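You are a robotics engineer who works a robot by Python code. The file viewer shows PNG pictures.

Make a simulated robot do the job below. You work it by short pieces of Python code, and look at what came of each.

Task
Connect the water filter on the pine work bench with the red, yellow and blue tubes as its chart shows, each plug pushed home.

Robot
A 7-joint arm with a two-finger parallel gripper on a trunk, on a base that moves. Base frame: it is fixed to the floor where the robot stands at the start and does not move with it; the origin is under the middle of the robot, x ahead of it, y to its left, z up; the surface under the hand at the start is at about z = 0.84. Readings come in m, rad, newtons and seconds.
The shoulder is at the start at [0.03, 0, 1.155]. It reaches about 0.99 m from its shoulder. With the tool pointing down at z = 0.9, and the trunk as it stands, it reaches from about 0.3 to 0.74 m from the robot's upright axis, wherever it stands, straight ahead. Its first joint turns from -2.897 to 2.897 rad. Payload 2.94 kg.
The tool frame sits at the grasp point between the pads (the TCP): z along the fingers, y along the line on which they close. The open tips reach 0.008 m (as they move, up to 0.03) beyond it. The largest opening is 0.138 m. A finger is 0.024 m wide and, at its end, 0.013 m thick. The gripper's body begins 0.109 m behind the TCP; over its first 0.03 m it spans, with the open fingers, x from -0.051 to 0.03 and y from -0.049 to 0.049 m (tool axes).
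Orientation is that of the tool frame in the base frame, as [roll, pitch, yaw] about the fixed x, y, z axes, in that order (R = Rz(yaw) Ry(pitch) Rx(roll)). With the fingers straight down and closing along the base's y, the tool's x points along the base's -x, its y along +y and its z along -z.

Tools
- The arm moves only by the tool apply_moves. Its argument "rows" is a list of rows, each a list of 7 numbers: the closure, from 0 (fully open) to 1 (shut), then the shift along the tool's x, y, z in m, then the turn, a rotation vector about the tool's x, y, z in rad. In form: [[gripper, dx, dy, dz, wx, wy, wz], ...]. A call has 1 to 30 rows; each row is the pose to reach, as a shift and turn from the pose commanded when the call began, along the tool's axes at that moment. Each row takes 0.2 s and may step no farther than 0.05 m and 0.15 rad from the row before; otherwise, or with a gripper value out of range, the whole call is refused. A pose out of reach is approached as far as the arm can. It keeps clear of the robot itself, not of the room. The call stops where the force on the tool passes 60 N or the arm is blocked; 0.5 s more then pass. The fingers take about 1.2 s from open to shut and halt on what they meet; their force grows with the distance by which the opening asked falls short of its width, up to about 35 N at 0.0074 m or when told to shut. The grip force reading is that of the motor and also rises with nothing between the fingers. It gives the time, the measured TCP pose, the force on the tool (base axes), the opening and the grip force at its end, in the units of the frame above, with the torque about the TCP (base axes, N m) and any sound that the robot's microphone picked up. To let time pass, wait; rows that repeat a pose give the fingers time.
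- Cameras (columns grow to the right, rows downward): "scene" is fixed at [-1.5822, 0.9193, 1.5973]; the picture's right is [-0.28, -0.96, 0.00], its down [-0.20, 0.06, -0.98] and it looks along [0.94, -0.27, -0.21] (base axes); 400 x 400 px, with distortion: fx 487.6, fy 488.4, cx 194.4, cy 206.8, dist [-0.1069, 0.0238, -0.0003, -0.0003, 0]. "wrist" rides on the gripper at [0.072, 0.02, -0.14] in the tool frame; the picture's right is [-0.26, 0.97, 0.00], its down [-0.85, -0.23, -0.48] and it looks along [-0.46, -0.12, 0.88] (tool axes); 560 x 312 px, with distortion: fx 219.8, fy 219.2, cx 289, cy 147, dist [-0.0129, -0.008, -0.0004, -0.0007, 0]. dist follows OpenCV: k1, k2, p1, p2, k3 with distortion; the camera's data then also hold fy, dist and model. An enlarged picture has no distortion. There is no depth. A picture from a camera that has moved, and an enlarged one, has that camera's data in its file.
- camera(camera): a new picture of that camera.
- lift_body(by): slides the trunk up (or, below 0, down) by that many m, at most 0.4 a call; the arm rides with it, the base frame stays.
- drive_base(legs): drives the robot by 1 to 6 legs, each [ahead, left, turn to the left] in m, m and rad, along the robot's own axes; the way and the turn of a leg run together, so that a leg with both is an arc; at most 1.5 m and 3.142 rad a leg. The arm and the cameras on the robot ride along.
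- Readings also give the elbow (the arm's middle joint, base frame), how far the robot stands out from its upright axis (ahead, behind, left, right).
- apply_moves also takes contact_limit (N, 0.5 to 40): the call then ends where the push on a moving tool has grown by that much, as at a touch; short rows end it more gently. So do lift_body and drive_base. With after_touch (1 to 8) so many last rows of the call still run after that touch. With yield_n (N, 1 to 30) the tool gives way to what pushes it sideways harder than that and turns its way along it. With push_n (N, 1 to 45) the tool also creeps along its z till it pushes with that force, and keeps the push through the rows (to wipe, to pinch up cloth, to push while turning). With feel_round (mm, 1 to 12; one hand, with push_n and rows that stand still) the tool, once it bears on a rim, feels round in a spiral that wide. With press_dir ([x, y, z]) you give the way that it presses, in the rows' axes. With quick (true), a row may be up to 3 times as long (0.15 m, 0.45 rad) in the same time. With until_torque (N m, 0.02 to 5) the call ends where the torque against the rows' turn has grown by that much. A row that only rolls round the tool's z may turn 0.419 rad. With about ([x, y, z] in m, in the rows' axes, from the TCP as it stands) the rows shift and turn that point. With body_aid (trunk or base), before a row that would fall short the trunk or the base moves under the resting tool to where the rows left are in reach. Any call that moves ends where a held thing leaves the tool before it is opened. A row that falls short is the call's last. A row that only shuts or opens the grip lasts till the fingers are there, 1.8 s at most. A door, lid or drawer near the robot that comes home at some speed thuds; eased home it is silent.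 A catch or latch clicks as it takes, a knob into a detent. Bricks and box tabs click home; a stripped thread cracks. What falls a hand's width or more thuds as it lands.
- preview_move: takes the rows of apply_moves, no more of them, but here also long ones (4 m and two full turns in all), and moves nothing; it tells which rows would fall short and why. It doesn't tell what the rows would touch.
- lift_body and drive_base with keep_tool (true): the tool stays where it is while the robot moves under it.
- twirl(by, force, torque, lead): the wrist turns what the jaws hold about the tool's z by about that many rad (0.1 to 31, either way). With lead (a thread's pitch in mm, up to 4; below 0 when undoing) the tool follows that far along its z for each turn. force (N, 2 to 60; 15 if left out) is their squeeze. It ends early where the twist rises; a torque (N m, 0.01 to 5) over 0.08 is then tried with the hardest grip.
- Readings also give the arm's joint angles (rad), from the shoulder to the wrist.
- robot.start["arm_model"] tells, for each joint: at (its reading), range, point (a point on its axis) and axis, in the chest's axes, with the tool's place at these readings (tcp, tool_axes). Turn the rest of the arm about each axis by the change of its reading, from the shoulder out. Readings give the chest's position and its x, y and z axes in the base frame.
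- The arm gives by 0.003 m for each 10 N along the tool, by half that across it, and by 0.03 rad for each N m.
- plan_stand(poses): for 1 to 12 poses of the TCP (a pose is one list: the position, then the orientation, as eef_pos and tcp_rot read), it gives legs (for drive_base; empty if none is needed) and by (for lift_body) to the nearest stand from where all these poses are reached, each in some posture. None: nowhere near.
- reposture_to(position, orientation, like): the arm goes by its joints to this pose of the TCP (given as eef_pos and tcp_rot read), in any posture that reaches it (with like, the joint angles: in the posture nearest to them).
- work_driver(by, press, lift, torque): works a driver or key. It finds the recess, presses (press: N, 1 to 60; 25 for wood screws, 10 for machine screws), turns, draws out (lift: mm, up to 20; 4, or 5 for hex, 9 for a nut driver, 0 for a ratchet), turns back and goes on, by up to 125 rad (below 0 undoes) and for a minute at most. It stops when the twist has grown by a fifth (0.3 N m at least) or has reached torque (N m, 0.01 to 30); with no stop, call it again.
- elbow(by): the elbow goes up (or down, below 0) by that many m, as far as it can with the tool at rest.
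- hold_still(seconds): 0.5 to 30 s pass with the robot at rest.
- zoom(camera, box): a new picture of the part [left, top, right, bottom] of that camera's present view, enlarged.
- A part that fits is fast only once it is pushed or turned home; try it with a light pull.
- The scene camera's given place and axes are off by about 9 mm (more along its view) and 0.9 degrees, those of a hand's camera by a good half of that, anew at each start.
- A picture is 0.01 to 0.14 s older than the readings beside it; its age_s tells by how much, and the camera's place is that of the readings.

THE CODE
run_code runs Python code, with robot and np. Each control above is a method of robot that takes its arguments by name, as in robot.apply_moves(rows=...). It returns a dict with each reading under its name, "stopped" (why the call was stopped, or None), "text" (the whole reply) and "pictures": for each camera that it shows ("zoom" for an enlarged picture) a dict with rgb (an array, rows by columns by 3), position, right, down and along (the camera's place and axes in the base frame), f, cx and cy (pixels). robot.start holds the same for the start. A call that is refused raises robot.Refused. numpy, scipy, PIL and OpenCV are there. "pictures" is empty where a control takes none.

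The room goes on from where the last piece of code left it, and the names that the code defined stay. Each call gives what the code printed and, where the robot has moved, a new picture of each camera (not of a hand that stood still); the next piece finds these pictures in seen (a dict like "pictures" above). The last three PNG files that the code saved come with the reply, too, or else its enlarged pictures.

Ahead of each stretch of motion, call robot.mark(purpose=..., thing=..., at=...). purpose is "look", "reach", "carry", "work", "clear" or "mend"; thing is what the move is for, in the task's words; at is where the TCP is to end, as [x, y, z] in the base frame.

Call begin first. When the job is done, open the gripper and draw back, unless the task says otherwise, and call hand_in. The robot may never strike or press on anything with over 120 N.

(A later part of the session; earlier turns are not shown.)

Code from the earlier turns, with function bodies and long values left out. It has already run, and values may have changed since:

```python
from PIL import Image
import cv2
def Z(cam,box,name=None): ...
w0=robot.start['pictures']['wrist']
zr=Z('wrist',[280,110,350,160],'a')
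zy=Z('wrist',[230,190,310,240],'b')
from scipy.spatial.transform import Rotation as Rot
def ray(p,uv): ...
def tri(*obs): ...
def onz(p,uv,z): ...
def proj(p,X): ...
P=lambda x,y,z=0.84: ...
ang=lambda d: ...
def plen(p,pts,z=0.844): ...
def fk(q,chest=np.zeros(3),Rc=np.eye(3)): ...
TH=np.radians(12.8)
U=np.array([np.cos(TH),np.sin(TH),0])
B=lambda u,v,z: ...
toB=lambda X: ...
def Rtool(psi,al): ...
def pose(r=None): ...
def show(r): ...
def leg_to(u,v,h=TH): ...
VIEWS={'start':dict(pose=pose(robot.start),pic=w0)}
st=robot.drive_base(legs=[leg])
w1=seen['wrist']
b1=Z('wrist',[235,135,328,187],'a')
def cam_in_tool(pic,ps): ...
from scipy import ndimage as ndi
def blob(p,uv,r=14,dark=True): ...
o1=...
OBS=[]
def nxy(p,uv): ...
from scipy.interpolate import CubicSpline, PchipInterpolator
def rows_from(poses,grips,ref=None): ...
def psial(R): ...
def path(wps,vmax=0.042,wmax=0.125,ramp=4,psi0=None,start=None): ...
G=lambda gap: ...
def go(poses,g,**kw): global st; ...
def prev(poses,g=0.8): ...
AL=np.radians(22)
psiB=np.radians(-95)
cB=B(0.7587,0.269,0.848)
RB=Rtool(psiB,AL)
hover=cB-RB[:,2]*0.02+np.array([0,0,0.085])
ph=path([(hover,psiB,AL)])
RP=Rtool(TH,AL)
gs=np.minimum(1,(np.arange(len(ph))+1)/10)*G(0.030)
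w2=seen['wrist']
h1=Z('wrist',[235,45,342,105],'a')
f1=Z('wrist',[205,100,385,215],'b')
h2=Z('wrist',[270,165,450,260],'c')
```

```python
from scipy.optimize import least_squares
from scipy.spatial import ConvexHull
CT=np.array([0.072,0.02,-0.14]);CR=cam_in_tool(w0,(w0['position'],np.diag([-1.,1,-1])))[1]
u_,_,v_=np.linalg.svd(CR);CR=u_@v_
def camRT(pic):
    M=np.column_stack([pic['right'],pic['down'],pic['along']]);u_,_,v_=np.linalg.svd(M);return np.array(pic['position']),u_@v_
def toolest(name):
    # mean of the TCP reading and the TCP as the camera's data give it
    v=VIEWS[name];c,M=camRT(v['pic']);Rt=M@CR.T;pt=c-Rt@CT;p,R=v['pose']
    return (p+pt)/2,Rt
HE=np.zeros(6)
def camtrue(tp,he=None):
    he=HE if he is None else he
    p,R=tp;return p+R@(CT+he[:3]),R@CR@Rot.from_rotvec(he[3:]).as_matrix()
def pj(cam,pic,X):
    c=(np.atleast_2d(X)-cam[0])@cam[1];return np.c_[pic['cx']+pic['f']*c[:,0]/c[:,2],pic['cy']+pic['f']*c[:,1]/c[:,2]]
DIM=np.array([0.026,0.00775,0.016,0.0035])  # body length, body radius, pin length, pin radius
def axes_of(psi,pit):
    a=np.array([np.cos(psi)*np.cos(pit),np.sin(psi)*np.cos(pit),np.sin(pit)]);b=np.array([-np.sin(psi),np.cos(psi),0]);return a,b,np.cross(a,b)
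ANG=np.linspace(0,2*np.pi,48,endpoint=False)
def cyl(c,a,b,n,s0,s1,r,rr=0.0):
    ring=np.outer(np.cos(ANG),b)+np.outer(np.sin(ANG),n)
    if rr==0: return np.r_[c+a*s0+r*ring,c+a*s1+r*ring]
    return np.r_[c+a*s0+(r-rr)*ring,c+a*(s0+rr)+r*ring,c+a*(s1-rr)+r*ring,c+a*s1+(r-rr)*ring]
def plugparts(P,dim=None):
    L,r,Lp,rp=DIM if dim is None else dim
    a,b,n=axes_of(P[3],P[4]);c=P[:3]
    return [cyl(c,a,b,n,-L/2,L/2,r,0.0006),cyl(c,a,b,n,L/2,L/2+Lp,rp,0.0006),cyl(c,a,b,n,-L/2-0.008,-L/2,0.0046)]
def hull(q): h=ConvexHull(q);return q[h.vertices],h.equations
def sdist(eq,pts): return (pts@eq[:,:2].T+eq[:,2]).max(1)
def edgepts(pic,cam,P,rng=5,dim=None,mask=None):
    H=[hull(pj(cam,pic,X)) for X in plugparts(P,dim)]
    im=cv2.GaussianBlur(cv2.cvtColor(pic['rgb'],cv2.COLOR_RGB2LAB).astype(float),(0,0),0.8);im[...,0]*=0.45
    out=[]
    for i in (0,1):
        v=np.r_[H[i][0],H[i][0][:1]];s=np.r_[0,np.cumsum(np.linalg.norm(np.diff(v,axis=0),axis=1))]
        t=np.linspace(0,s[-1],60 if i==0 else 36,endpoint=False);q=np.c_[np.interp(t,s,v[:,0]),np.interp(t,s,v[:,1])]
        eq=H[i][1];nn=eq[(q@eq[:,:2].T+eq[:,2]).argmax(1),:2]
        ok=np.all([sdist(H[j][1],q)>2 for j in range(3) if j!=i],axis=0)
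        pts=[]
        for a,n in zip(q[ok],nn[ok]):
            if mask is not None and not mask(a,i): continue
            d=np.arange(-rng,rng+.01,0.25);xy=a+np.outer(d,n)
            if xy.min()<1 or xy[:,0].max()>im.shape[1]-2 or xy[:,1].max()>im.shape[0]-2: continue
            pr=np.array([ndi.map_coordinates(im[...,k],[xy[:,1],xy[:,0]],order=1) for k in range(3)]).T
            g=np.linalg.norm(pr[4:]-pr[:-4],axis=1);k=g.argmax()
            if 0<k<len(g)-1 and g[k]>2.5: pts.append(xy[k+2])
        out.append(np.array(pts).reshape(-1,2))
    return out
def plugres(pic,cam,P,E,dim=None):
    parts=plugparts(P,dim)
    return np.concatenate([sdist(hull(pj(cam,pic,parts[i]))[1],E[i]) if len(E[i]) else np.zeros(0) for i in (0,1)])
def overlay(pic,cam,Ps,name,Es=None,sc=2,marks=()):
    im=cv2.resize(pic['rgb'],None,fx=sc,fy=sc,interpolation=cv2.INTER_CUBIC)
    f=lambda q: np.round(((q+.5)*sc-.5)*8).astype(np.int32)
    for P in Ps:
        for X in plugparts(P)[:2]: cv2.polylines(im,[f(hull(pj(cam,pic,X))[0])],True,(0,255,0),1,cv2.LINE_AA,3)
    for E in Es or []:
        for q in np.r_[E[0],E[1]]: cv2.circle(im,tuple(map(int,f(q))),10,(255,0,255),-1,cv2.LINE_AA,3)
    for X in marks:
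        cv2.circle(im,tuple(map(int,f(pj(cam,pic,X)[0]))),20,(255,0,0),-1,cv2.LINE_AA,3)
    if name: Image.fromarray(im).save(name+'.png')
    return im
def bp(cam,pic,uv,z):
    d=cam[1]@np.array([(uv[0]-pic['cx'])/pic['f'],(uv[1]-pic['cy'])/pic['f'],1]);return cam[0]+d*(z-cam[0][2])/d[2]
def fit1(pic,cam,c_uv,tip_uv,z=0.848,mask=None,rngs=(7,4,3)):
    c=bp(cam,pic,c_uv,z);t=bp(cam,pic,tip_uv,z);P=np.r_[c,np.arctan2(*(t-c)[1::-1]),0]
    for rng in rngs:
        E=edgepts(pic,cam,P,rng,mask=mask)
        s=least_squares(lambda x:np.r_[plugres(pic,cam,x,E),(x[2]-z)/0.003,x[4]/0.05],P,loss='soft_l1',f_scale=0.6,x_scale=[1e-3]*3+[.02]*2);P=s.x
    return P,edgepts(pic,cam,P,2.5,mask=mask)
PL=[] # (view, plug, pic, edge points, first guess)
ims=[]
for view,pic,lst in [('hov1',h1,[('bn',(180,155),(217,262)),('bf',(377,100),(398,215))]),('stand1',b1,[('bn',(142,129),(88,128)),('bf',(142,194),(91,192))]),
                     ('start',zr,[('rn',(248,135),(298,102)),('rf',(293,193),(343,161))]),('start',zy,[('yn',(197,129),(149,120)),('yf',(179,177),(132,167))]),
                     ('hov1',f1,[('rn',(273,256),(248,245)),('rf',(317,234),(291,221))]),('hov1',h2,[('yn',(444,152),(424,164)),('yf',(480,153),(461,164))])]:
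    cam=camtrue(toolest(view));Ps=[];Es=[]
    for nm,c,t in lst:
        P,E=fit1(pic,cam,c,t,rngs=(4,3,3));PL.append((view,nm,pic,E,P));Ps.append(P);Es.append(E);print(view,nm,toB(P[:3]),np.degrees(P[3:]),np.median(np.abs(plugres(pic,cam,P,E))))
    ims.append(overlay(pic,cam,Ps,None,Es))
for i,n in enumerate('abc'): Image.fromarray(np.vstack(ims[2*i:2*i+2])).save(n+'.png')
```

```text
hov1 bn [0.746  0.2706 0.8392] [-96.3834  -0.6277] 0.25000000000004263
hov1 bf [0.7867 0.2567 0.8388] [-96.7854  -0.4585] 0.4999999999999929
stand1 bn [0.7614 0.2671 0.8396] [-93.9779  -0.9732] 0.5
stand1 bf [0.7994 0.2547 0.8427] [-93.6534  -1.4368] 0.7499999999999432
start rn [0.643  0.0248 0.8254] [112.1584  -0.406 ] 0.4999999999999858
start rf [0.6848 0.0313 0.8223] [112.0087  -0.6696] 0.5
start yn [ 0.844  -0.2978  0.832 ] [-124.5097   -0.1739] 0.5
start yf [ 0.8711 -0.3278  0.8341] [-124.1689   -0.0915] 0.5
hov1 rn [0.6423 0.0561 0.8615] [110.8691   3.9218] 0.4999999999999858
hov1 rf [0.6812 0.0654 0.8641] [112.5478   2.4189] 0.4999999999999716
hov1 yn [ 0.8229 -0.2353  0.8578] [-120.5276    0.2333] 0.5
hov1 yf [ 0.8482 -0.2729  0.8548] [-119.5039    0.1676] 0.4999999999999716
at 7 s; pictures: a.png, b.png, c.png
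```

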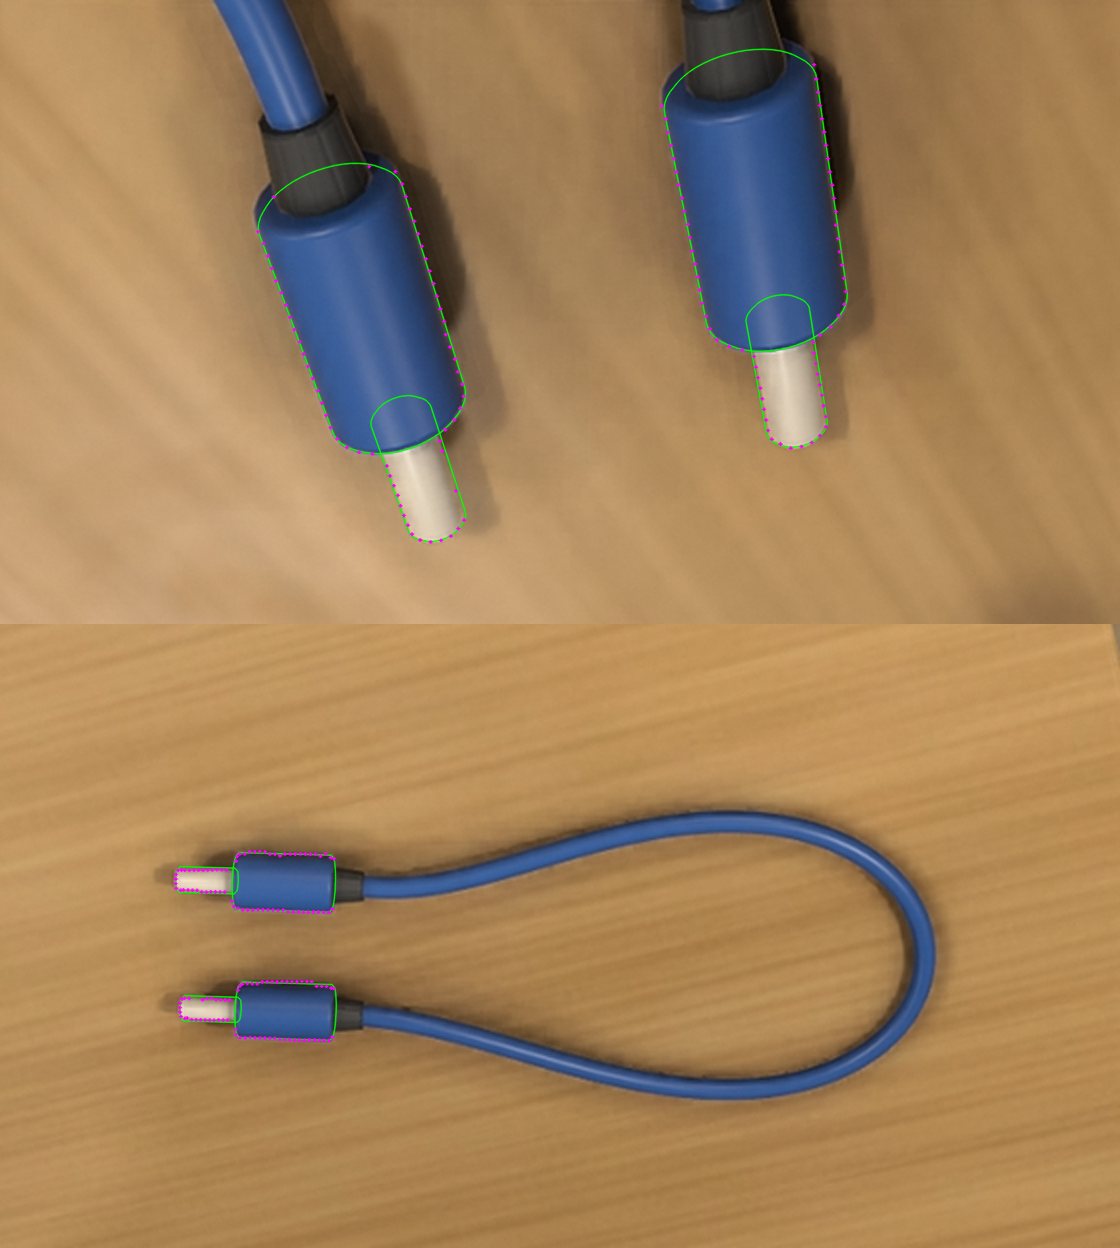

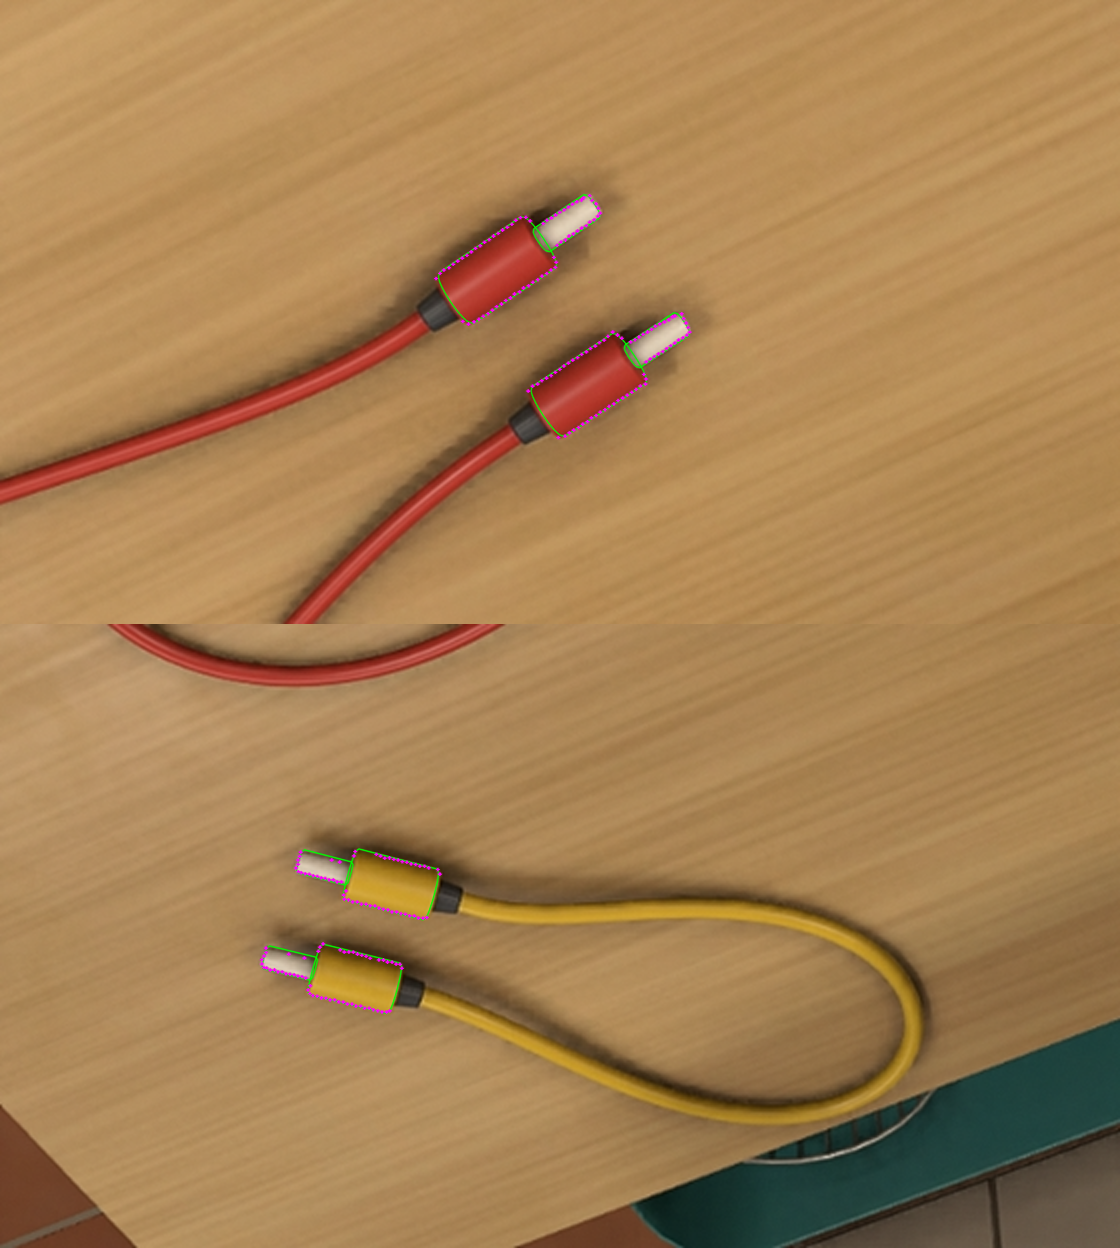

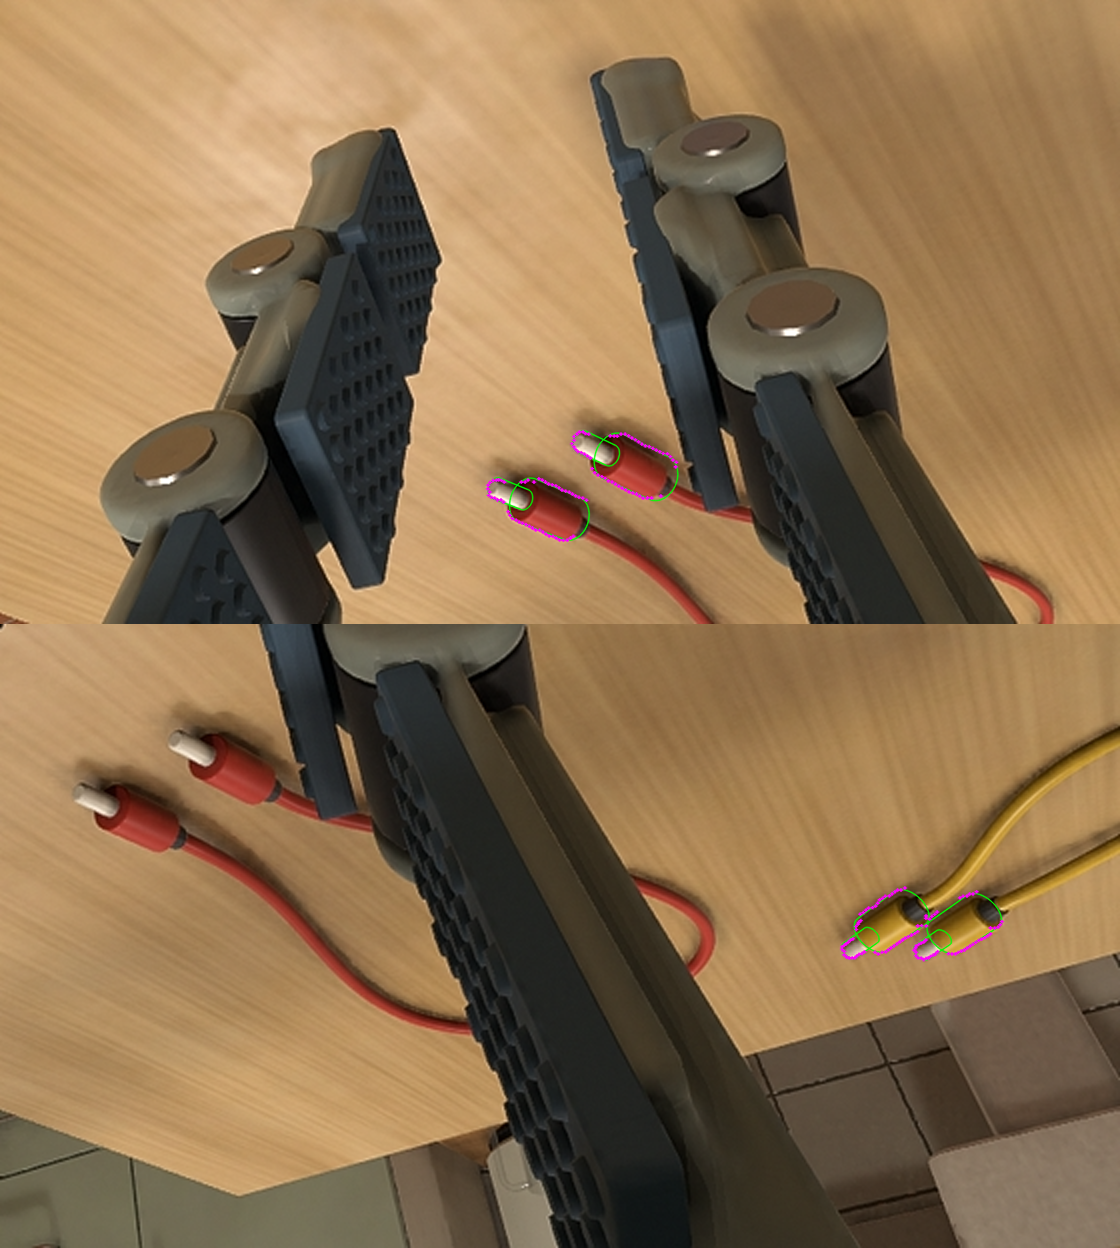

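```python
up=lambda x,y,s:((x+.5)/s-.5,(y+.5)/s-.5)
OBS=[o for o in OBS if not o[1].startswith('c_')]
OBSW=[('start','c_fr',nxy(w0,up(428,425,3)),0.002),('stand1','c_fr',nxy(w1,(3.5,121)),0.004),('hov1','c_fr',nxy(h2,up(242,1195-624,2)),0.002)]
CAPS=[(0.0303,'d',-1,nxy(f1,up(262,256,2))),(0.0303,'d',1,nxy(f1,up(714,137,2))),(0.0303,'k',-1,nxy(f1,up(175,453,2))),(0.0303,'k',1,nxy(f1,up(792,304,2))),
      (0.138,'d',-1,nxy(w0,up(455,559,3))),(0.138,'d',1,nxy(w0,up(1284,349,3))),(0.138,'k',-1,nxy(w0,up(320,712,3))),(0.138,'k',1,nxy(w0,up(1469,456,3)))]
PORTS=['sedin','sedout','carbin','carbout','spout','supply']
PT={k:onz(*o1[k],1.07) for k in PORTS};PT['c_fr']=B(0.425,-0.455,0.84)
PP={}
for view,nm,pic,E,P in PL: PP.setdefault(nm,P.copy())
ZT=0.84
HELD=[]  # (view, plug, pic, edges): plug in the tool frame, same as it lay at a grasp pose
def BA(verbose=True):
    global HE,DIM,ZT,TP,COV
    vs=list(VIEWS);pts=list(PT);pls=list(PP);T0={v:toolest(v) for v in vs}
    blocks={'he':HE,'dim':DIM,'zt':[ZT],'cap':[0.0135,0.013,0.013,0.035,-0.03,-0.01],'wall':[0.885,1.07,TH]}
    blocks.update({'v'+v:np.zeros(6) for v in vs});blocks.update({'p'+k:PT[k] for k in pts});blocks.update({'g'+k:PP[k] for k in pls})
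    idx={};x0=[]
    for k,b in blocks.items(): idx[k]=slice(len(x0),len(x0)+len(b));x0+=list(b)
    def res(x,parts=False):
        g=lambda k:x[idx[k]];he=g('he');R={}
        tp={v:(T0[v][0]+g('v'+v)[:3],Rot.from_rotvec(g('v'+v)[3:]).as_matrix()@T0[v][1]) for v in vs};cam={v:camtrue(tp[v],he) for v in vs}
        R['prior']=np.r_[he[:3]/0.004,he[3:]/0.007,(g('zt')-0.84)/0.005,(g('cap')[0]-0.0135)/0.003]
        R['views']=np.concatenate([g('v'+v)/np.array([6e-4]*3+[8e-4]*3) for v in vs])
        def pr(c,X): q=(X-c[0])@c[1];return q[:2]/q[2]
        R['pts']=np.concatenate([(pr(cam[o[0]],g('p'+o[1]))-o[2])/(o[3] if len(o)>3 else 0.0008) for o in OBS+OBSW])
        c0=camtrue((np.zeros(3),np.eye(3)),he);xc,dd,dk,dz,za,zb=g('cap')
        R['caps']=np.concatenate([(pr(c0,np.array([xc,s*(gap/2+(dd if t=='d' else dk)),(za if gap>0.1 else zb)-(dz if t=='k' else 0)]))-m)/0.002 for gap,t,s,m in CAPS])
        wu,wz,wt=g('wall');n=np.array([np.cos(wt),np.sin(wt),0])
        R['wall']=np.concatenate([[(g('p'+k)@n-wu)/0.0004,(g('p'+k)[2]-wz)/0.0004] for k in PORTS]+[[(g('pc_fr')[2]-g('zt')[0])/0.002]])
        R['lie']=np.concatenate([[(g('g'+k)[2]-g('zt')[0]-g('dim')[1])/0.0004,g('g'+k)[4]/0.02] for k in pls])
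        R['plugs']=np.concatenate([plugres(pic,cam[v],g('g'+nm),E,g('dim'))/3.0 for v,nm,pic,E,_ in PL])
        return (R,tp) if parts else np.concatenate(list(R.values()))
    s=least_squares(res,np.array(x0),loss='soft_l1',f_scale=1.5,x_scale=1e-3,max_nfev=25);x=s.x
    HE=x[idx['he']];DIM=x[idx['dim']];ZT=x[idx['zt']][0]
    for k in pts: PT[k]=x[idx['p'+k]]
    for k in pls: PP[k]=x[idx['g'+k]]
    R,TP=res(x,True);COV=np.linalg.inv(s.jac.T@s.jac);sd=np.sqrt(np.diag(COV))
    if verbose:
        print('HE',HE,'sd',sd[idx['he']]);print('dim',DIM,'zt',ZT,sd[idx['zt']],'cap',x[idx['cap']],'wall',x[idx['wall']],np.degrees(x[idx['wall']][2]),sd[idx['wall']])
        print({k:round(float(np.sqrt(np.mean(v**2))),2) for k,v in R.items()})
        for k in pts: print(k,toB(PT[k]),sd[idx['p'+k]])
        for k in pls: print(k,toB(PP[k][:3]),np.degrees(PP[k][3:]),sd[idx['g'+k]][:3])
    return R
import time;t0=time.time();R_=BA();print(time.time()-t0,R_['caps'],R_['pts'],R_['views'])
```

```text
HE [ 0.0017  0.0009 -0.0014  0.0056  0.0062  0.0128] sd [0.0011 0.0003 0.0028 0.0017 0.0014 0.0014]
dim [0.0257 0.0076 0.0157 0.0031] zt 0.8379584741533693 [0.0028] cap [ 0.0143  0.0141  0.0152  0.0394 -0.0314 -0.0091] wall [0.8829 1.0698 0.2126] 12.178445359338621 [0.0015 0.0027 0.003 ]
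{'prior': 0.82, 'views': 0.29, 'pts': 0.36, 'caps': 0.93, 'wall': 0.21, 'lie': 0.47, 'plugs': 0.29}
sedin [0.8836 0.061  1.0696] [0.0014 0.0011 0.0027]
sedout [0.8843 0.129  1.0697] [0.0014 0.001  0.0027]
carbin [0.8853 0.2181 1.0698] [0.0013 0.0009 0.0027]
carbout [0.886  0.2862 1.0698] [0.0014 0.001  0.0027]
spout [0.8871 0.3793 1.0698] [0.0014 0.001  0.0027]
supply [0.8879 0.4629 1.07  ] [0.0014 0.0011 0.0027]
c_fr [ 0.4147 -0.4415  0.8374] [0.0018 0.0027 0.0031]
bn [0.7526 0.2755 0.8456] [-96.4963   0.1568] [0.0006 0.0009 0.0028]
bf [0.792  0.2615 0.8453] [-96.8065   0.2152] [0.0006 0.0009 0.0029]
rn [0.6324 0.0337 0.8456] [112.4952   0.8512] [0.0008 0.001  0.0028]
rf [0.6716 0.0397 0.8456] [112.7687   0.8497] [0.0008 0.001  0.0028]
yn [ 0.8262 -0.2815  0.8455] [-125.864     0.8341] [0.0012 0.0015 0.0028]
yf [ 0.8536 -0.3122  0.8456] [-125.8953    0.7318] [0.0013 0.0016 0.0028]
27.061267614364624 [-0.669   0.6176 -0.1407  1.0384 -0.4277 -0.4352 -0.6445 -0.502   2.0633 -1.7194  1.1483  0.2713 -0.0956  1.4079 -0.173  -0.4786] [ 0.4862  0.2805  0.2809  0.2072  0.0623  0.1049 -0.6013 -0.1247 -0.4584 -0.1584 -0.2665 -0.1462 -0.0485 -0.0874 -0.0114 -0.0575 -0.0211 -0.1071
  0.7687  0.0702  0.1847  0.901  -0.2233 -0.4974 -0.6395 -0.0113] [ 0.2382 -0.005  -0.5425 -0.29    0.3872 -0.1259 -0.4026 -0.0354  0.3244  0.0082 -0.1092 -0.4745  0.1544  0.0405  0.2435 -0.1614 -0.2356  0.4384]
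at 7 s; pictures: none, as the robot has not moved
```

```python
def on_y(m,y,he=None):
    c=camtrue((np.zeros(3),np.eye(3)),he);d=c[1]@np.r_[m,1];return c[0]+d*(y-c[0][1])/d[1]
for nm,m,y in [('L+',nxy(w0,up(583,456,3)),-.069),('L-',nxy(w0,up(624,528,3)),-.069),('R+',nxy(w0,up(1135,312,3)),.069),('R-',nxy(w0,up(1141,402,3)),.069),
               ('L+',nxy(f1,up(394,129,2)),-.01515),('L-',nxy(f1,up(441,260,2)),-.01515),('L-back',nxy(f1,up(418,373,2)),-.01515)]:
    print(nm,y,on_y(m,y))
t1=Z('wrist',[235,100,335,180],'a')
```

```text
L+ -0.069 [ 0.0142 -0.069   0.0048]
L- -0.069 [-0.0093 -0.069   0.0052]
R+ 0.069 [0.0144 0.069  0.0034]
R- 0.069 [-0.0098  0.069   0.005 ]
L+ -0.01515 [ 0.0131 -0.0152  0.0271]
L- -0.01515 [-0.0105 -0.0152  0.0271]
L-back -0.01515 [-0.007  -0.0152 -0.0106]
at 7 s; pictures: a.png
```

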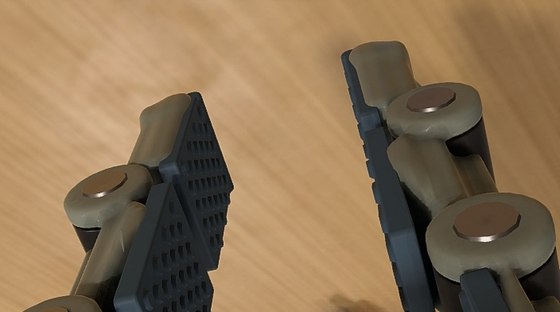

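```python
PADS=[(nxy(w0,up(583,456,3)),1,-.069),(nxy(w0,up(624,528,3)),-1,-.069),(nxy(w0,up(1135,312,3)),1,.069),(nxy(w0,up(1141,402,3)),-1,.069),
      (nxy(t1,(199,92)),1,-.01515),(nxy(t1,(233.5,188)),-1,-.01515),(nxy(t1,(341,52)),1,.01515)]
def BA(verbose=True,nfev=15):
    global HE,DIM,ZT,TP,COV,WALL,CAPP
    vs=list(VIEWS);pts=list(PT);pls=list(PP);T0={v:toolest(v) for v in vs}
    blocks={'he':HE,'dim':DIM,'zt':[ZT],'cap':CAPP,'wall':WALL}
    blocks.update({'v'+v:np.zeros(6) for v in vs});blocks.update({'p'+k:PT[k] for k in pts});blocks.update({'g'+k:PP[k] for k in pls})
    idx={};x0=[]
    for k,b in blocks.items(): idx[k]=slice(len(x0),len(x0)+len(b));x0+=list(b)
    cache={}
    def pres(i,c,P,dim):
        key=(i,c[0].tobytes(),c[1].tobytes(),P.tobytes(),dim.tobytes())
        if key not in cache: cache[key]=plugres(PL[i][2],c,P,PL[i][3],dim)/3.0
        return cache[key]
    def res(x,parts=False):
        g=lambda k:x[idx[k]];he=g('he');R={}
        tp={v:(T0[v][0]+g('v'+v)[:3],Rot.from_rotvec(g('v'+v)[3:]).as_matrix()@T0[v][1]) for v in vs};cam={v:camtrue(tp[v],he) for v in vs}
        xc,dd,dk,dz,za,zb,ztip,dy=g('cap')
        R['prior']=np.r_[he[:3]/0.004,he[3:]/0.007,(g('zt')-0.84)/0.005,(xc-0.0135)/0.003,(ztip-0.0077)/0.0008,dy/0.0004]
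        R['views']=np.concatenate([g('v'+v)/np.array([6e-4]*3+[8e-4]*3) for v in vs])
        def pr(c,X): q=(X-c[0])@c[1];return q[:2]/q[2]
        R['pts']=np.concatenate([(pr(cam[o[0]],g('p'+o[1]))-o[2])/(o[3] if len(o)>3 else 0.0008) for o in OBS+OBSW])
        c0=camtrue((np.zeros(3),np.eye(3)),he)
        R['caps']=np.concatenate([(pr(c0,np.array([xc,s*(gap/2+(dd if t=='d' else dk)),(za if gap>0.1 else zb)-(dz if t=='k' else 0)]))-m)/0.003 for gap,t,s,m in CAPS])
        R['pads']=np.concatenate([(pr(c0,np.array([sx*0.0119,y+np.sign(y)*dy,ztip+(0 if abs(y)>.05 else zb-za)]))-m)/0.003 for m,sx,y in PADS])
        wu,wz,wt=g('wall');n=np.array([np.cos(wt),np.sin(wt),0])
        R['wall']=np.concatenate([[(g('p'+k)@n-wu)/0.0004,(g('p'+k)[2]-wz)/0.0004] for k in PORTS]+[[(g('pc_fr')[2]-g('zt')[0])/0.002]])
        R['lie']=np.concatenate([[(g('g'+k)[2]-g('zt')[0]-g('dim')[1])/0.0004,g('g'+k)[4]/0.02] for k in pls])
        R['plugs']=np.concatenate([pres(i,cam[o[0]],g('g'+o[1]),g('dim')) for i,o in enumerate(PL)])
        return (R,tp) if parts else np.concatenate(list(R.values()))
    s=least_squares(res,np.array(x0),loss='soft_l1',f_scale=1.5,x_scale=1e-3,max_nfev=nfev);x=s.x
    HE=x[idx['he']];DIM=x[idx['dim']];ZT=x[idx['zt']][0];WALL=x[idx['wall']];CAPP=x[idx['cap']]
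    for k in pts: PT[k]=x[idx['p'+k]]
    for k in pls: PP[k]=x[idx['g'+k]]
    R,TP=res(x,True);COV=np.linalg.inv(s.jac.T@s.jac);sd=np.sqrt(np.diag(COV))
    if verbose:
        print('HE',HE,'sd',sd[idx['he']]);print('dim',DIM,'zt',ZT,sd[idx['zt']],'cap',CAPP,'wall',WALL,np.degrees(WALL[2]),sd[idx['wall']])
        print({k:round(float(np.sqrt(np.mean(v**2))),2) for k,v in R.items()})
        for k in pts: print(k,toB(PT[k]),sd[idx['p'+k]])
        for k in pls: print(k,toB(PP[k][:3]),np.degrees(PP[k][3:]),sd[idx['g'+k]][:3])
    return R
CAPP=np.array([0.0143,0.0141,0.0152,0.0394,-0.0314,-0.0091,0.0075,0]);WALL=np.array([0.8829,1.0698,0.2126])
t0=time.time();R_=BA();print(time.time()-t0,R_['caps'],R_['pads'],R_['prior'])
```

```text
HE [ 0.0003  0.001  -0.0002  0.0061  0.0055  0.0132] sd [0.0005 0.0003 0.0011 0.0016 0.0014 0.0014]
dim [0.0256 0.0076 0.0157 0.0031] zt 0.8379399961632006 [0.0014] cap [ 0.0131  0.014   0.015   0.0393 -0.0304 -0.0084  0.0074  0.0005] wall [0.8828 1.0689 0.2118] 12.135051807199696 [0.0014 0.0015 0.003 ]
{'prior': 0.83, 'views': 0.47, 'pts': 0.34, 'caps': 0.65, 'pads': 0.7, 'wall': 0.2, 'lie': 0.46, 'plugs': 0.3}
sedin [0.8836 0.0605 1.0688] [0.0014 0.001  0.0015]
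sedout [0.8844 0.1284 1.0688] [0.0013 0.0009 0.0015]
carbin [0.8854 0.2174 1.0689] [0.0013 0.0009 0.0015]
carbout [0.8862 0.2854 1.0689] [0.0013 0.0009 0.0015]
spout [0.8873 0.3784 1.0689] [0.0013 0.0009 0.0015]
supply [0.8882 0.4618 1.0691] [0.0014 0.0011 0.0015]
c_fr [ 0.4148 -0.4407  0.8372] [0.0017 0.0027 0.0021]
bn [0.7525 0.2746 0.8456] [-96.5184   0.2276] [0.0006 0.0008 0.0014]
bf [0.7918 0.2607 0.8453] [-96.8492   0.3326] [0.0006 0.0009 0.0015]
rn [0.6325 0.0336 0.8456] [112.4539   0.8484] [0.0007 0.0009 0.0013]
rf [0.6716 0.0396 0.8455] [112.7349   0.8551] [0.0007 0.001  0.0013]
yn [ 0.8256 -0.281   0.8454] [-125.8625    0.786 ] [0.0012 0.0015 0.0014]
yf [ 0.8528 -0.3117  0.8456] [-125.9317    0.6812] [0.0013 0.0015 0.0014]
6.01405930519104 [-0.386   0.6105 -0.1672  0.8623 -0.234  -0.0914 -0.5927 -0.1558  1.3358 -1.0713  0.9431 -0.025  -0.014   0.8172 -0.0321 -0.7361] [ 1.1407  0.6215  0.9898  1.1202 -0.8162  0.19    0.4419  0.0946 -0.5918 -0.4422 -0.7337 -0.9421 -0.357   0.085 ] [ 0.0761  0.2427 -0.0539  0.8652  0.7925  1.8875 -0.412  -0.1278 -0.3496  1.2713]
at 7 s; pictures: none, as the robot has not moved
```

```python
AL=np.radians(20);ZTIP=0.0294
def grasp_tcp(P,al=AL,front=0.0095,clear=0.0005):
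    p=np.array([np.cos(P[3]),np.sin(P[3]),0]);s=front-0.012*np.cos(al)-ZTIP*np.sin(al)
    t=P[:3]+s*p;t[2]=ZT+clear+ZTIP*np.cos(al)+0.012*np.sin(al);return t
def best_pose():
    # TCP from the reading and from the joints, averaged
    p,R=pose();pf,Rf,_=fk(st['joint angles'],np.array(st['chest position']),np.array(st['chest axes']).T);return p,R,pf,Rf
P=PP['bn'];tg=grasp_tcp(P);print(toB(tg))
robot.mark(purpose='reach',thing='first plug of the blue tube',at=list(map(float,tg)))
r=go(path([(tg+[0,0,0.04],P[3],AL),(tg+[0,0,0.005],P[3],AL)],vmax=0.02,ramp=2),G(0.030))
```

```text
[0.7565 0.2858 0.8702]
t 9.0 stopped None | pos [0.6753 0.4461 0.8726] uvz [0.7574 0.2854 0.8726] rot [3.138, 0.352, 1.46] 
  F [0.7, -0.1, -0.7] T [0.01, 0.02, -0.04] gap 0.0303 grip 0.2 
  q [-0.295, 1.162, -0.344, 0.962, 0.0, 1.197, 2.026] base [0.0349, 0.3001, 0.216] trunk [-0.375, 0.079]
at 9 s; pictures: scene, wrist
```

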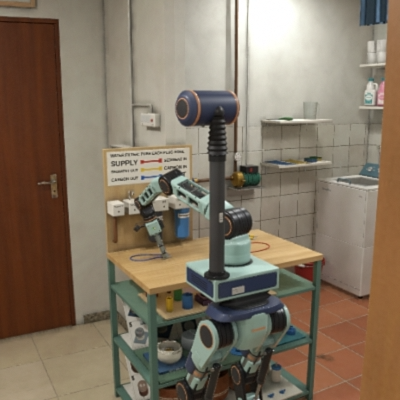

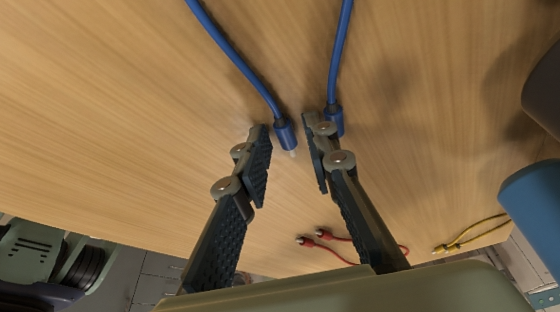

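```python
VIEWS['g1']=dict(pose=pose(),pic=seen['wrist'])
def ests(name):
    v=VIEWS[name];c,M=camRT(v['pic']);Rt=M@CR.T;print('read',toB(v['pose'][0]),'cam',toB(c-Rt@CT),'fk',toB(best_pose()[2]))
ests('g1')
zg=Z('wrist',[240,100,350,170]);cam=camtrue(toolest('g1'))
E=edgepts(zg,cam,PP['bn'],6)
overlay(zg,cam,[PP['bn'],PP['bf']],'a',[E])
print(seen['wrist']['age_s'])
```

```text
read [0.7574 0.2854 0.8726] cam [0.7569 0.2849 0.8719] fk [0.7568 0.2856 0.8721]
0.079
at 9 s; pictures: a.png
```

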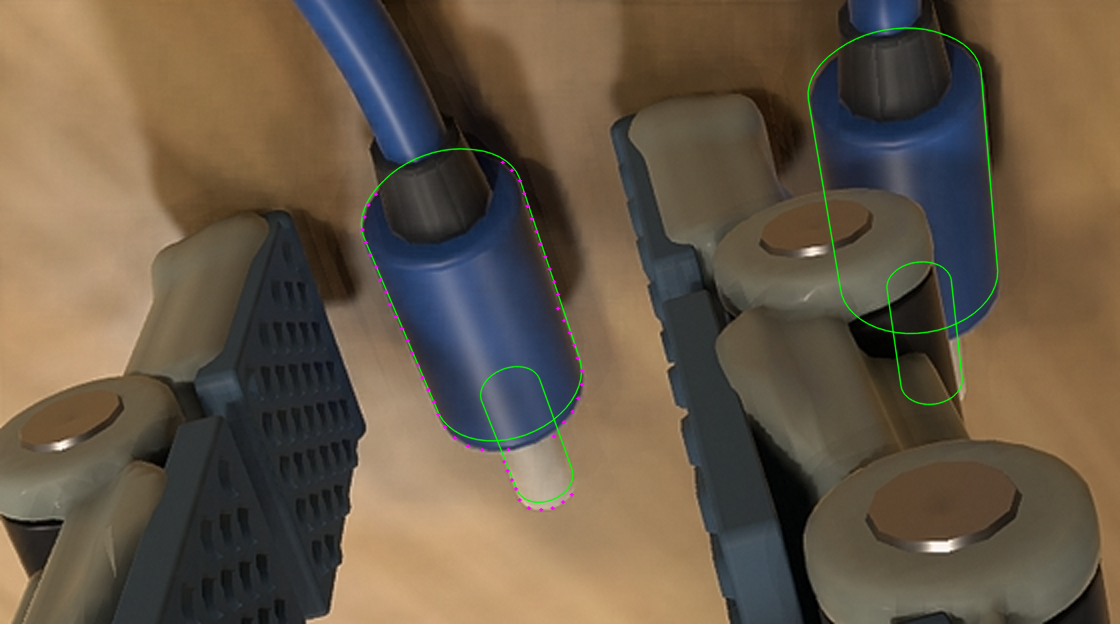

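```python
P_,E=fit1(zg,cam,pj(cam,zg,PP['bn'][:3])[0]+[1,2],pj(cam,zg,PP['bn'][:3]+0.029*axes_of(*PP['bn'][3:])[0])[0]+[1,3],z=0.8456,rngs=(5,4,3))
PL.append(('g1','bn',zg,E,P_))
zg2=Z('wrist',[285,215,385,265]);Ps=[];Es=[]
for nm in ('rn','rf'):
    P=PP[nm];P_,E=fit1(zg2,cam,pj(cam,zg2,P[:3])[0],pj(cam,zg2,P[:3]+0.029*axes_of(*P[3:])[0])[0],z=0.8456,rngs=(4,3));Ps.append(P);Es.append(E)
overlay(zg2,cam,Ps,'b',Es)
R_=BA();cam=camtrue(TP['g1']);overlay(zg,cam,[PP['bn'],PP['bf']],'a')
p,R=TP['g1'];print('tcp',toB(p),'plug in tool',R.T@(PP['bn'][:3]-p),R.T@axes_of(*PP['bn'][3:])[0],'target',toB(grasp_tcp(PP['bn'])))
```

```text
HE [ 0.0004  0.001  -0.0001  0.0056  0.0056  0.0133] sd [0.0005 0.0003 0.0011 0.0014 0.0014 0.0014]
dim [0.0258 0.0075 0.0156 0.0031] zt 0.8385381009798007 [0.0012] cap [ 0.0131  0.0139  0.015   0.0393 -0.0304 -0.0084  0.0074  0.0005] wall [0.8828 1.0692 0.2119] 12.138639207040834 [0.0014 0.0014 0.003 ]
{'prior': 0.82, 'views': 0.45, 'pts': 0.34, 'caps': 0.65, 'pads': 0.7, 'wall': 0.19, 'lie': 0.45, 'plugs': 0.29}
sedin [0.8836 0.0605 1.069 ] [0.0014 0.001  0.0014]
sedout [0.8844 0.1284 1.0691] [0.0013 0.0009 0.0014]
carbin [0.8854 0.2174 1.0692] [0.0013 0.0009 0.0014]
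carbout [0.8862 0.2853 1.0692] [0.0013 0.0009 0.0015]
spout [0.8873 0.3783 1.0692] [0.0013 0.0009 0.0015]
supply [0.8882 0.4617 1.0694] [0.0013 0.001  0.0015]
c_fr [ 0.4151 -0.4401  0.8379] [0.0017 0.0026 0.0019]
bn [0.7526 0.2746 0.8462] [-96.5509   0.3973] [0.0005 0.0007 0.0012]
bf [0.7918 0.2608 0.8459] [-96.8427   0.3665] [0.0004 0.0008 0.0013]
rn [0.6326 0.0336 0.8461] [112.4524   0.8193] [0.0007 0.0009 0.0012]
rf [0.6716 0.0396 0.8461] [112.7283   0.8219] [0.0006 0.001  0.0012]
yn [ 0.8255 -0.2808  0.846 ] [-125.8874    0.804 ] [0.0011 0.0014 0.0013]
yf [ 0.8528 -0.3114  0.8462] [-125.9274    0.7069] [0.0012 0.0015 0.0013]
tcp [0.7572 0.2853 0.872 ] plug in tool [-0.002  -0.0009  0.0282] [-0.9412 -0.005   0.3377] target [0.7565 0.2858 0.8708]
at 9 s; pictures: b.png, a.png
```

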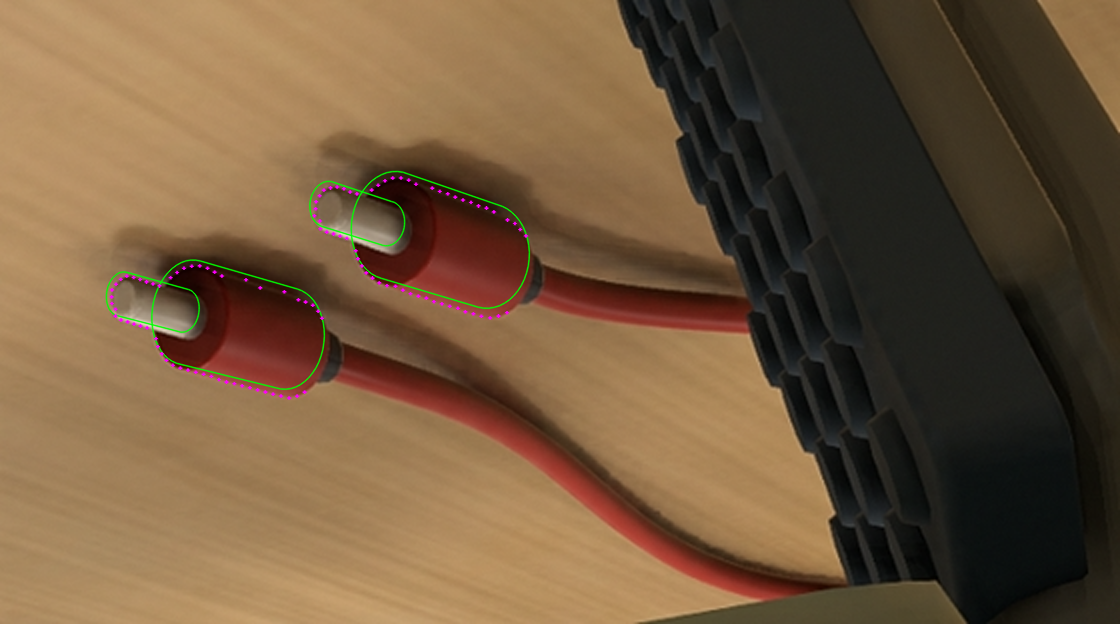

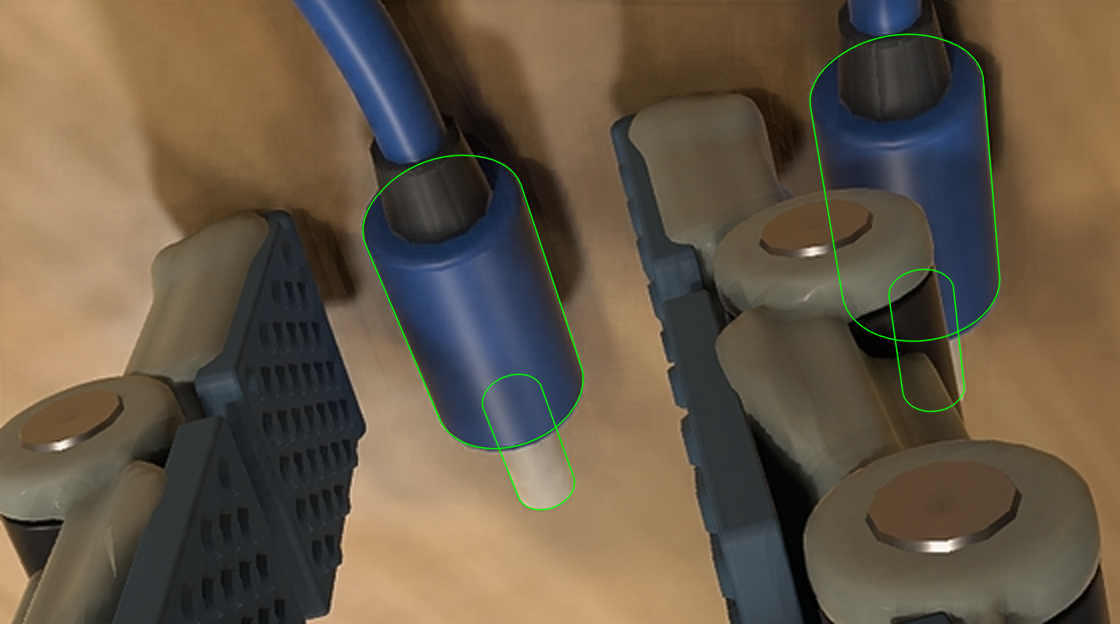

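```python
PL.append(('g1','rn',zg2,Es[0],PP['rn']));PL.append(('g1','rf',zg2,Es[1],PP['rf']))
CMD=(TP['g1'][0].copy(),TP['g1'][1].copy())
def meas():
    p,R,pf,Rf=best_pose();return (p+pf)/2,R
def go(poses,g,**kw):
    global st,CMD
    gs=list(g) if np.ndim(g) else [g]*len(poses)
    assert len(poses)<=30,len(poses)
    st=robot.apply_moves(rows=rows_from(poses,gs,CMD),**kw);show(st)
    m=meas()
    print('  meas-aim uvz',toB(m[0]-poses[-1][0]),'rot',Rot.from_matrix(m[1]@poses[-1][1].T).as_rotvec())
    CMD=poses[-1] if not st['stopped'] and not any(k in kw for k in ('push_n','yield_n')) else m
    extra=[l for l in st['text'].split('\n') if not l.startswith(('time','eef_pos','tcp_rot','force:','wrist_torque','finger_gap','grasp_force','joint','elbow','trunk','robot x','stands','chest'))]
    if extra: print('  ',extra)
    return st
_path=path
def path(wps,**kw): return _path(wps,start=kw.pop('start',CMD),**kw)
def prev(poses,g=0.8): print(robot.preview_move(rows=rows_from(poses,[g]*len(poses),CMD))['text'])
p,R=CMD;d=-0.0008*R[:,1]
r=go([(p+d+[0,0,-0.001],R),(p+d+[0,0,-0.002],R),(p+d+[0,0,-0.002],R),(p+d+[0,0,-0.002],R)],[G(0.022),1,1,1])
```

```text
t 9.9 stopped None | pos [0.6764 0.4464 0.8727] uvz [0.7585 0.2855 0.8727] rot [3.136, 0.352, 1.46] 
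  F [-0.2, -1.2, 3.0] T [-0.02, 0.02, 0.02] gap 0.0149 grip 34.9 
  q [-0.295, 1.164, -0.344, 0.958, 0.0, 1.199, 2.028] base [0.0349, 0.3001, 0.216] trunk [-0.375, 0.079]
  meas-aim uvz [0.0014 0.0001 0.0024] rot [-0.0008 -0.0025  0.0004]
   ['mean force: [-0.14, 0.05, 1.93]']
at 10 s; pictures: scene, wrist
```

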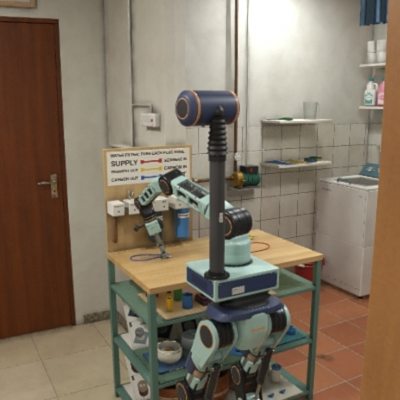

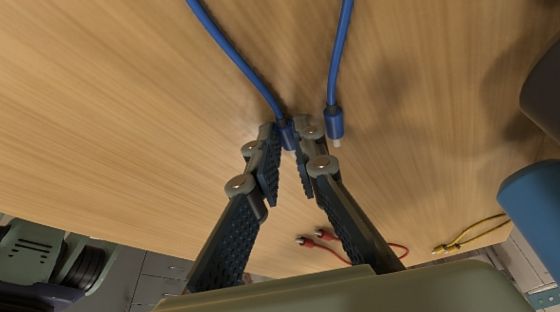

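```python
VIEWS['g1c']=dict(pose=pose(),pic=seen['wrist']);ests('g1c')
zh=Z('wrist',[245,108,345,166]);cam=camtrue(toolest('g1c'))
overlay(zh,cam,[PP['bn'],PP['bf']],'a');Image.fromarray(zh['rgb']).resize((1120,624),Image.LANCZOS).save('b.png')
```

```text
read [0.7585 0.2855 0.8727] cam [0.7584 0.2865 0.8725] fk [0.7572 0.2859 0.8722]
at 10 s; pictures: a.png, b.png
```

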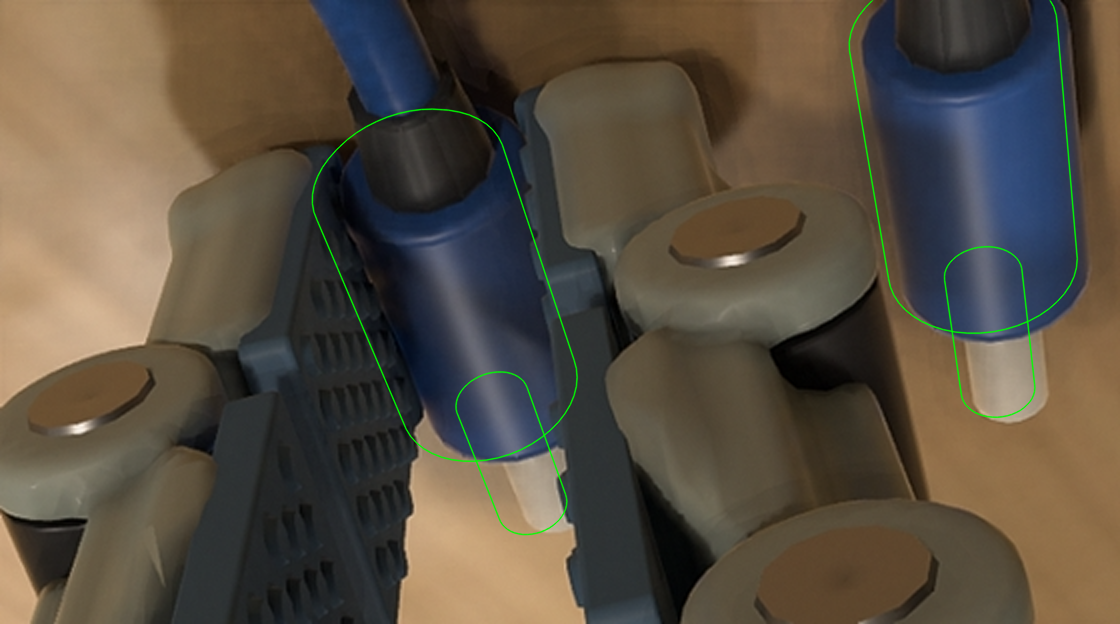

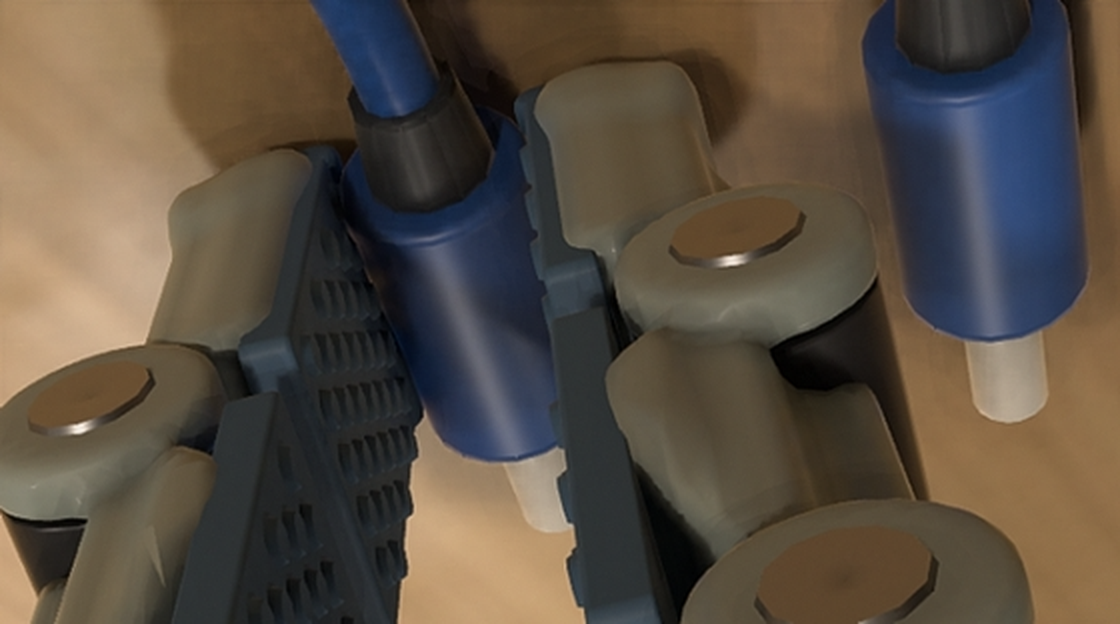

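```python
ZT_TOUCH=0.8722
p,R=CMD;psi=psial(R)[0]
robot.mark(purpose='carry',thing='first plug of the blue tube, to CARBON OUT',at=list(map(float,B(0.865,0.285,1.095))))
ph=path([(p+B(-0.002,0.004,0.04),psi,AL),(B(0.66,0.44,1.09),np.radians(-50),AL)],vmax=0.035,ramp=3);print(len(ph))
r=go(ph,1.0)
```

```text
12
t 12.8 stopped None | pos [0.5458 0.5761 1.0928] uvz [0.6599 0.4409 1.0928] rot [3.139, 0.348, 2.269] 
  F [0.0, -0.5, -0.2] T [0.01, 0.02, 0.01] gap 0.0149 grip 34.9 
  q [-0.639, 0.513, -0.251, 1.471, -0.246, 1.157, 1.607] base [0.0349, 0.3001, 0.216] trunk [-0.375, 0.079]
  meas-aim uvz [-0.0006  0.0012  0.0024] rot [ 0.0024 -0.0012  0.001 ]
at 13 s; pictures: scene, wrist
```

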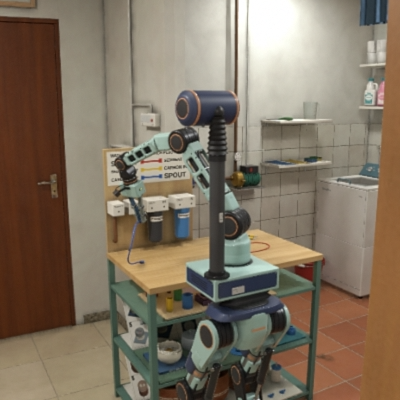

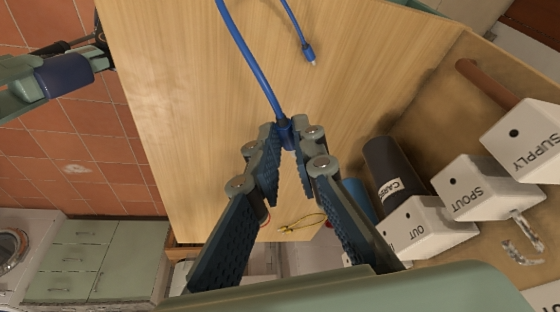

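```python
VIEWS['c1']=dict(pose=pose(),pic=seen['wrist']);ests('c1')
sc1=Z('scene',[90,175,190,275],'a');c1a=Z('wrist',[380,110,560,250],'b');c1b=Z('wrist',[260,20,360,76]);c1h=Z('wrist',[245,108,345,166])
Image.fromarray(np.vstack([c1b['rgb'],c1h['rgb']])).resize((1120,1248),Image.LANCZOS).save('c.png')
```

```text
read [0.6599 0.4409 1.0928] cam [0.6581 0.441  1.0922] fk [0.6589 0.4414 1.0921]
at 13 s; pictures: a.png, b.png, c.png
```

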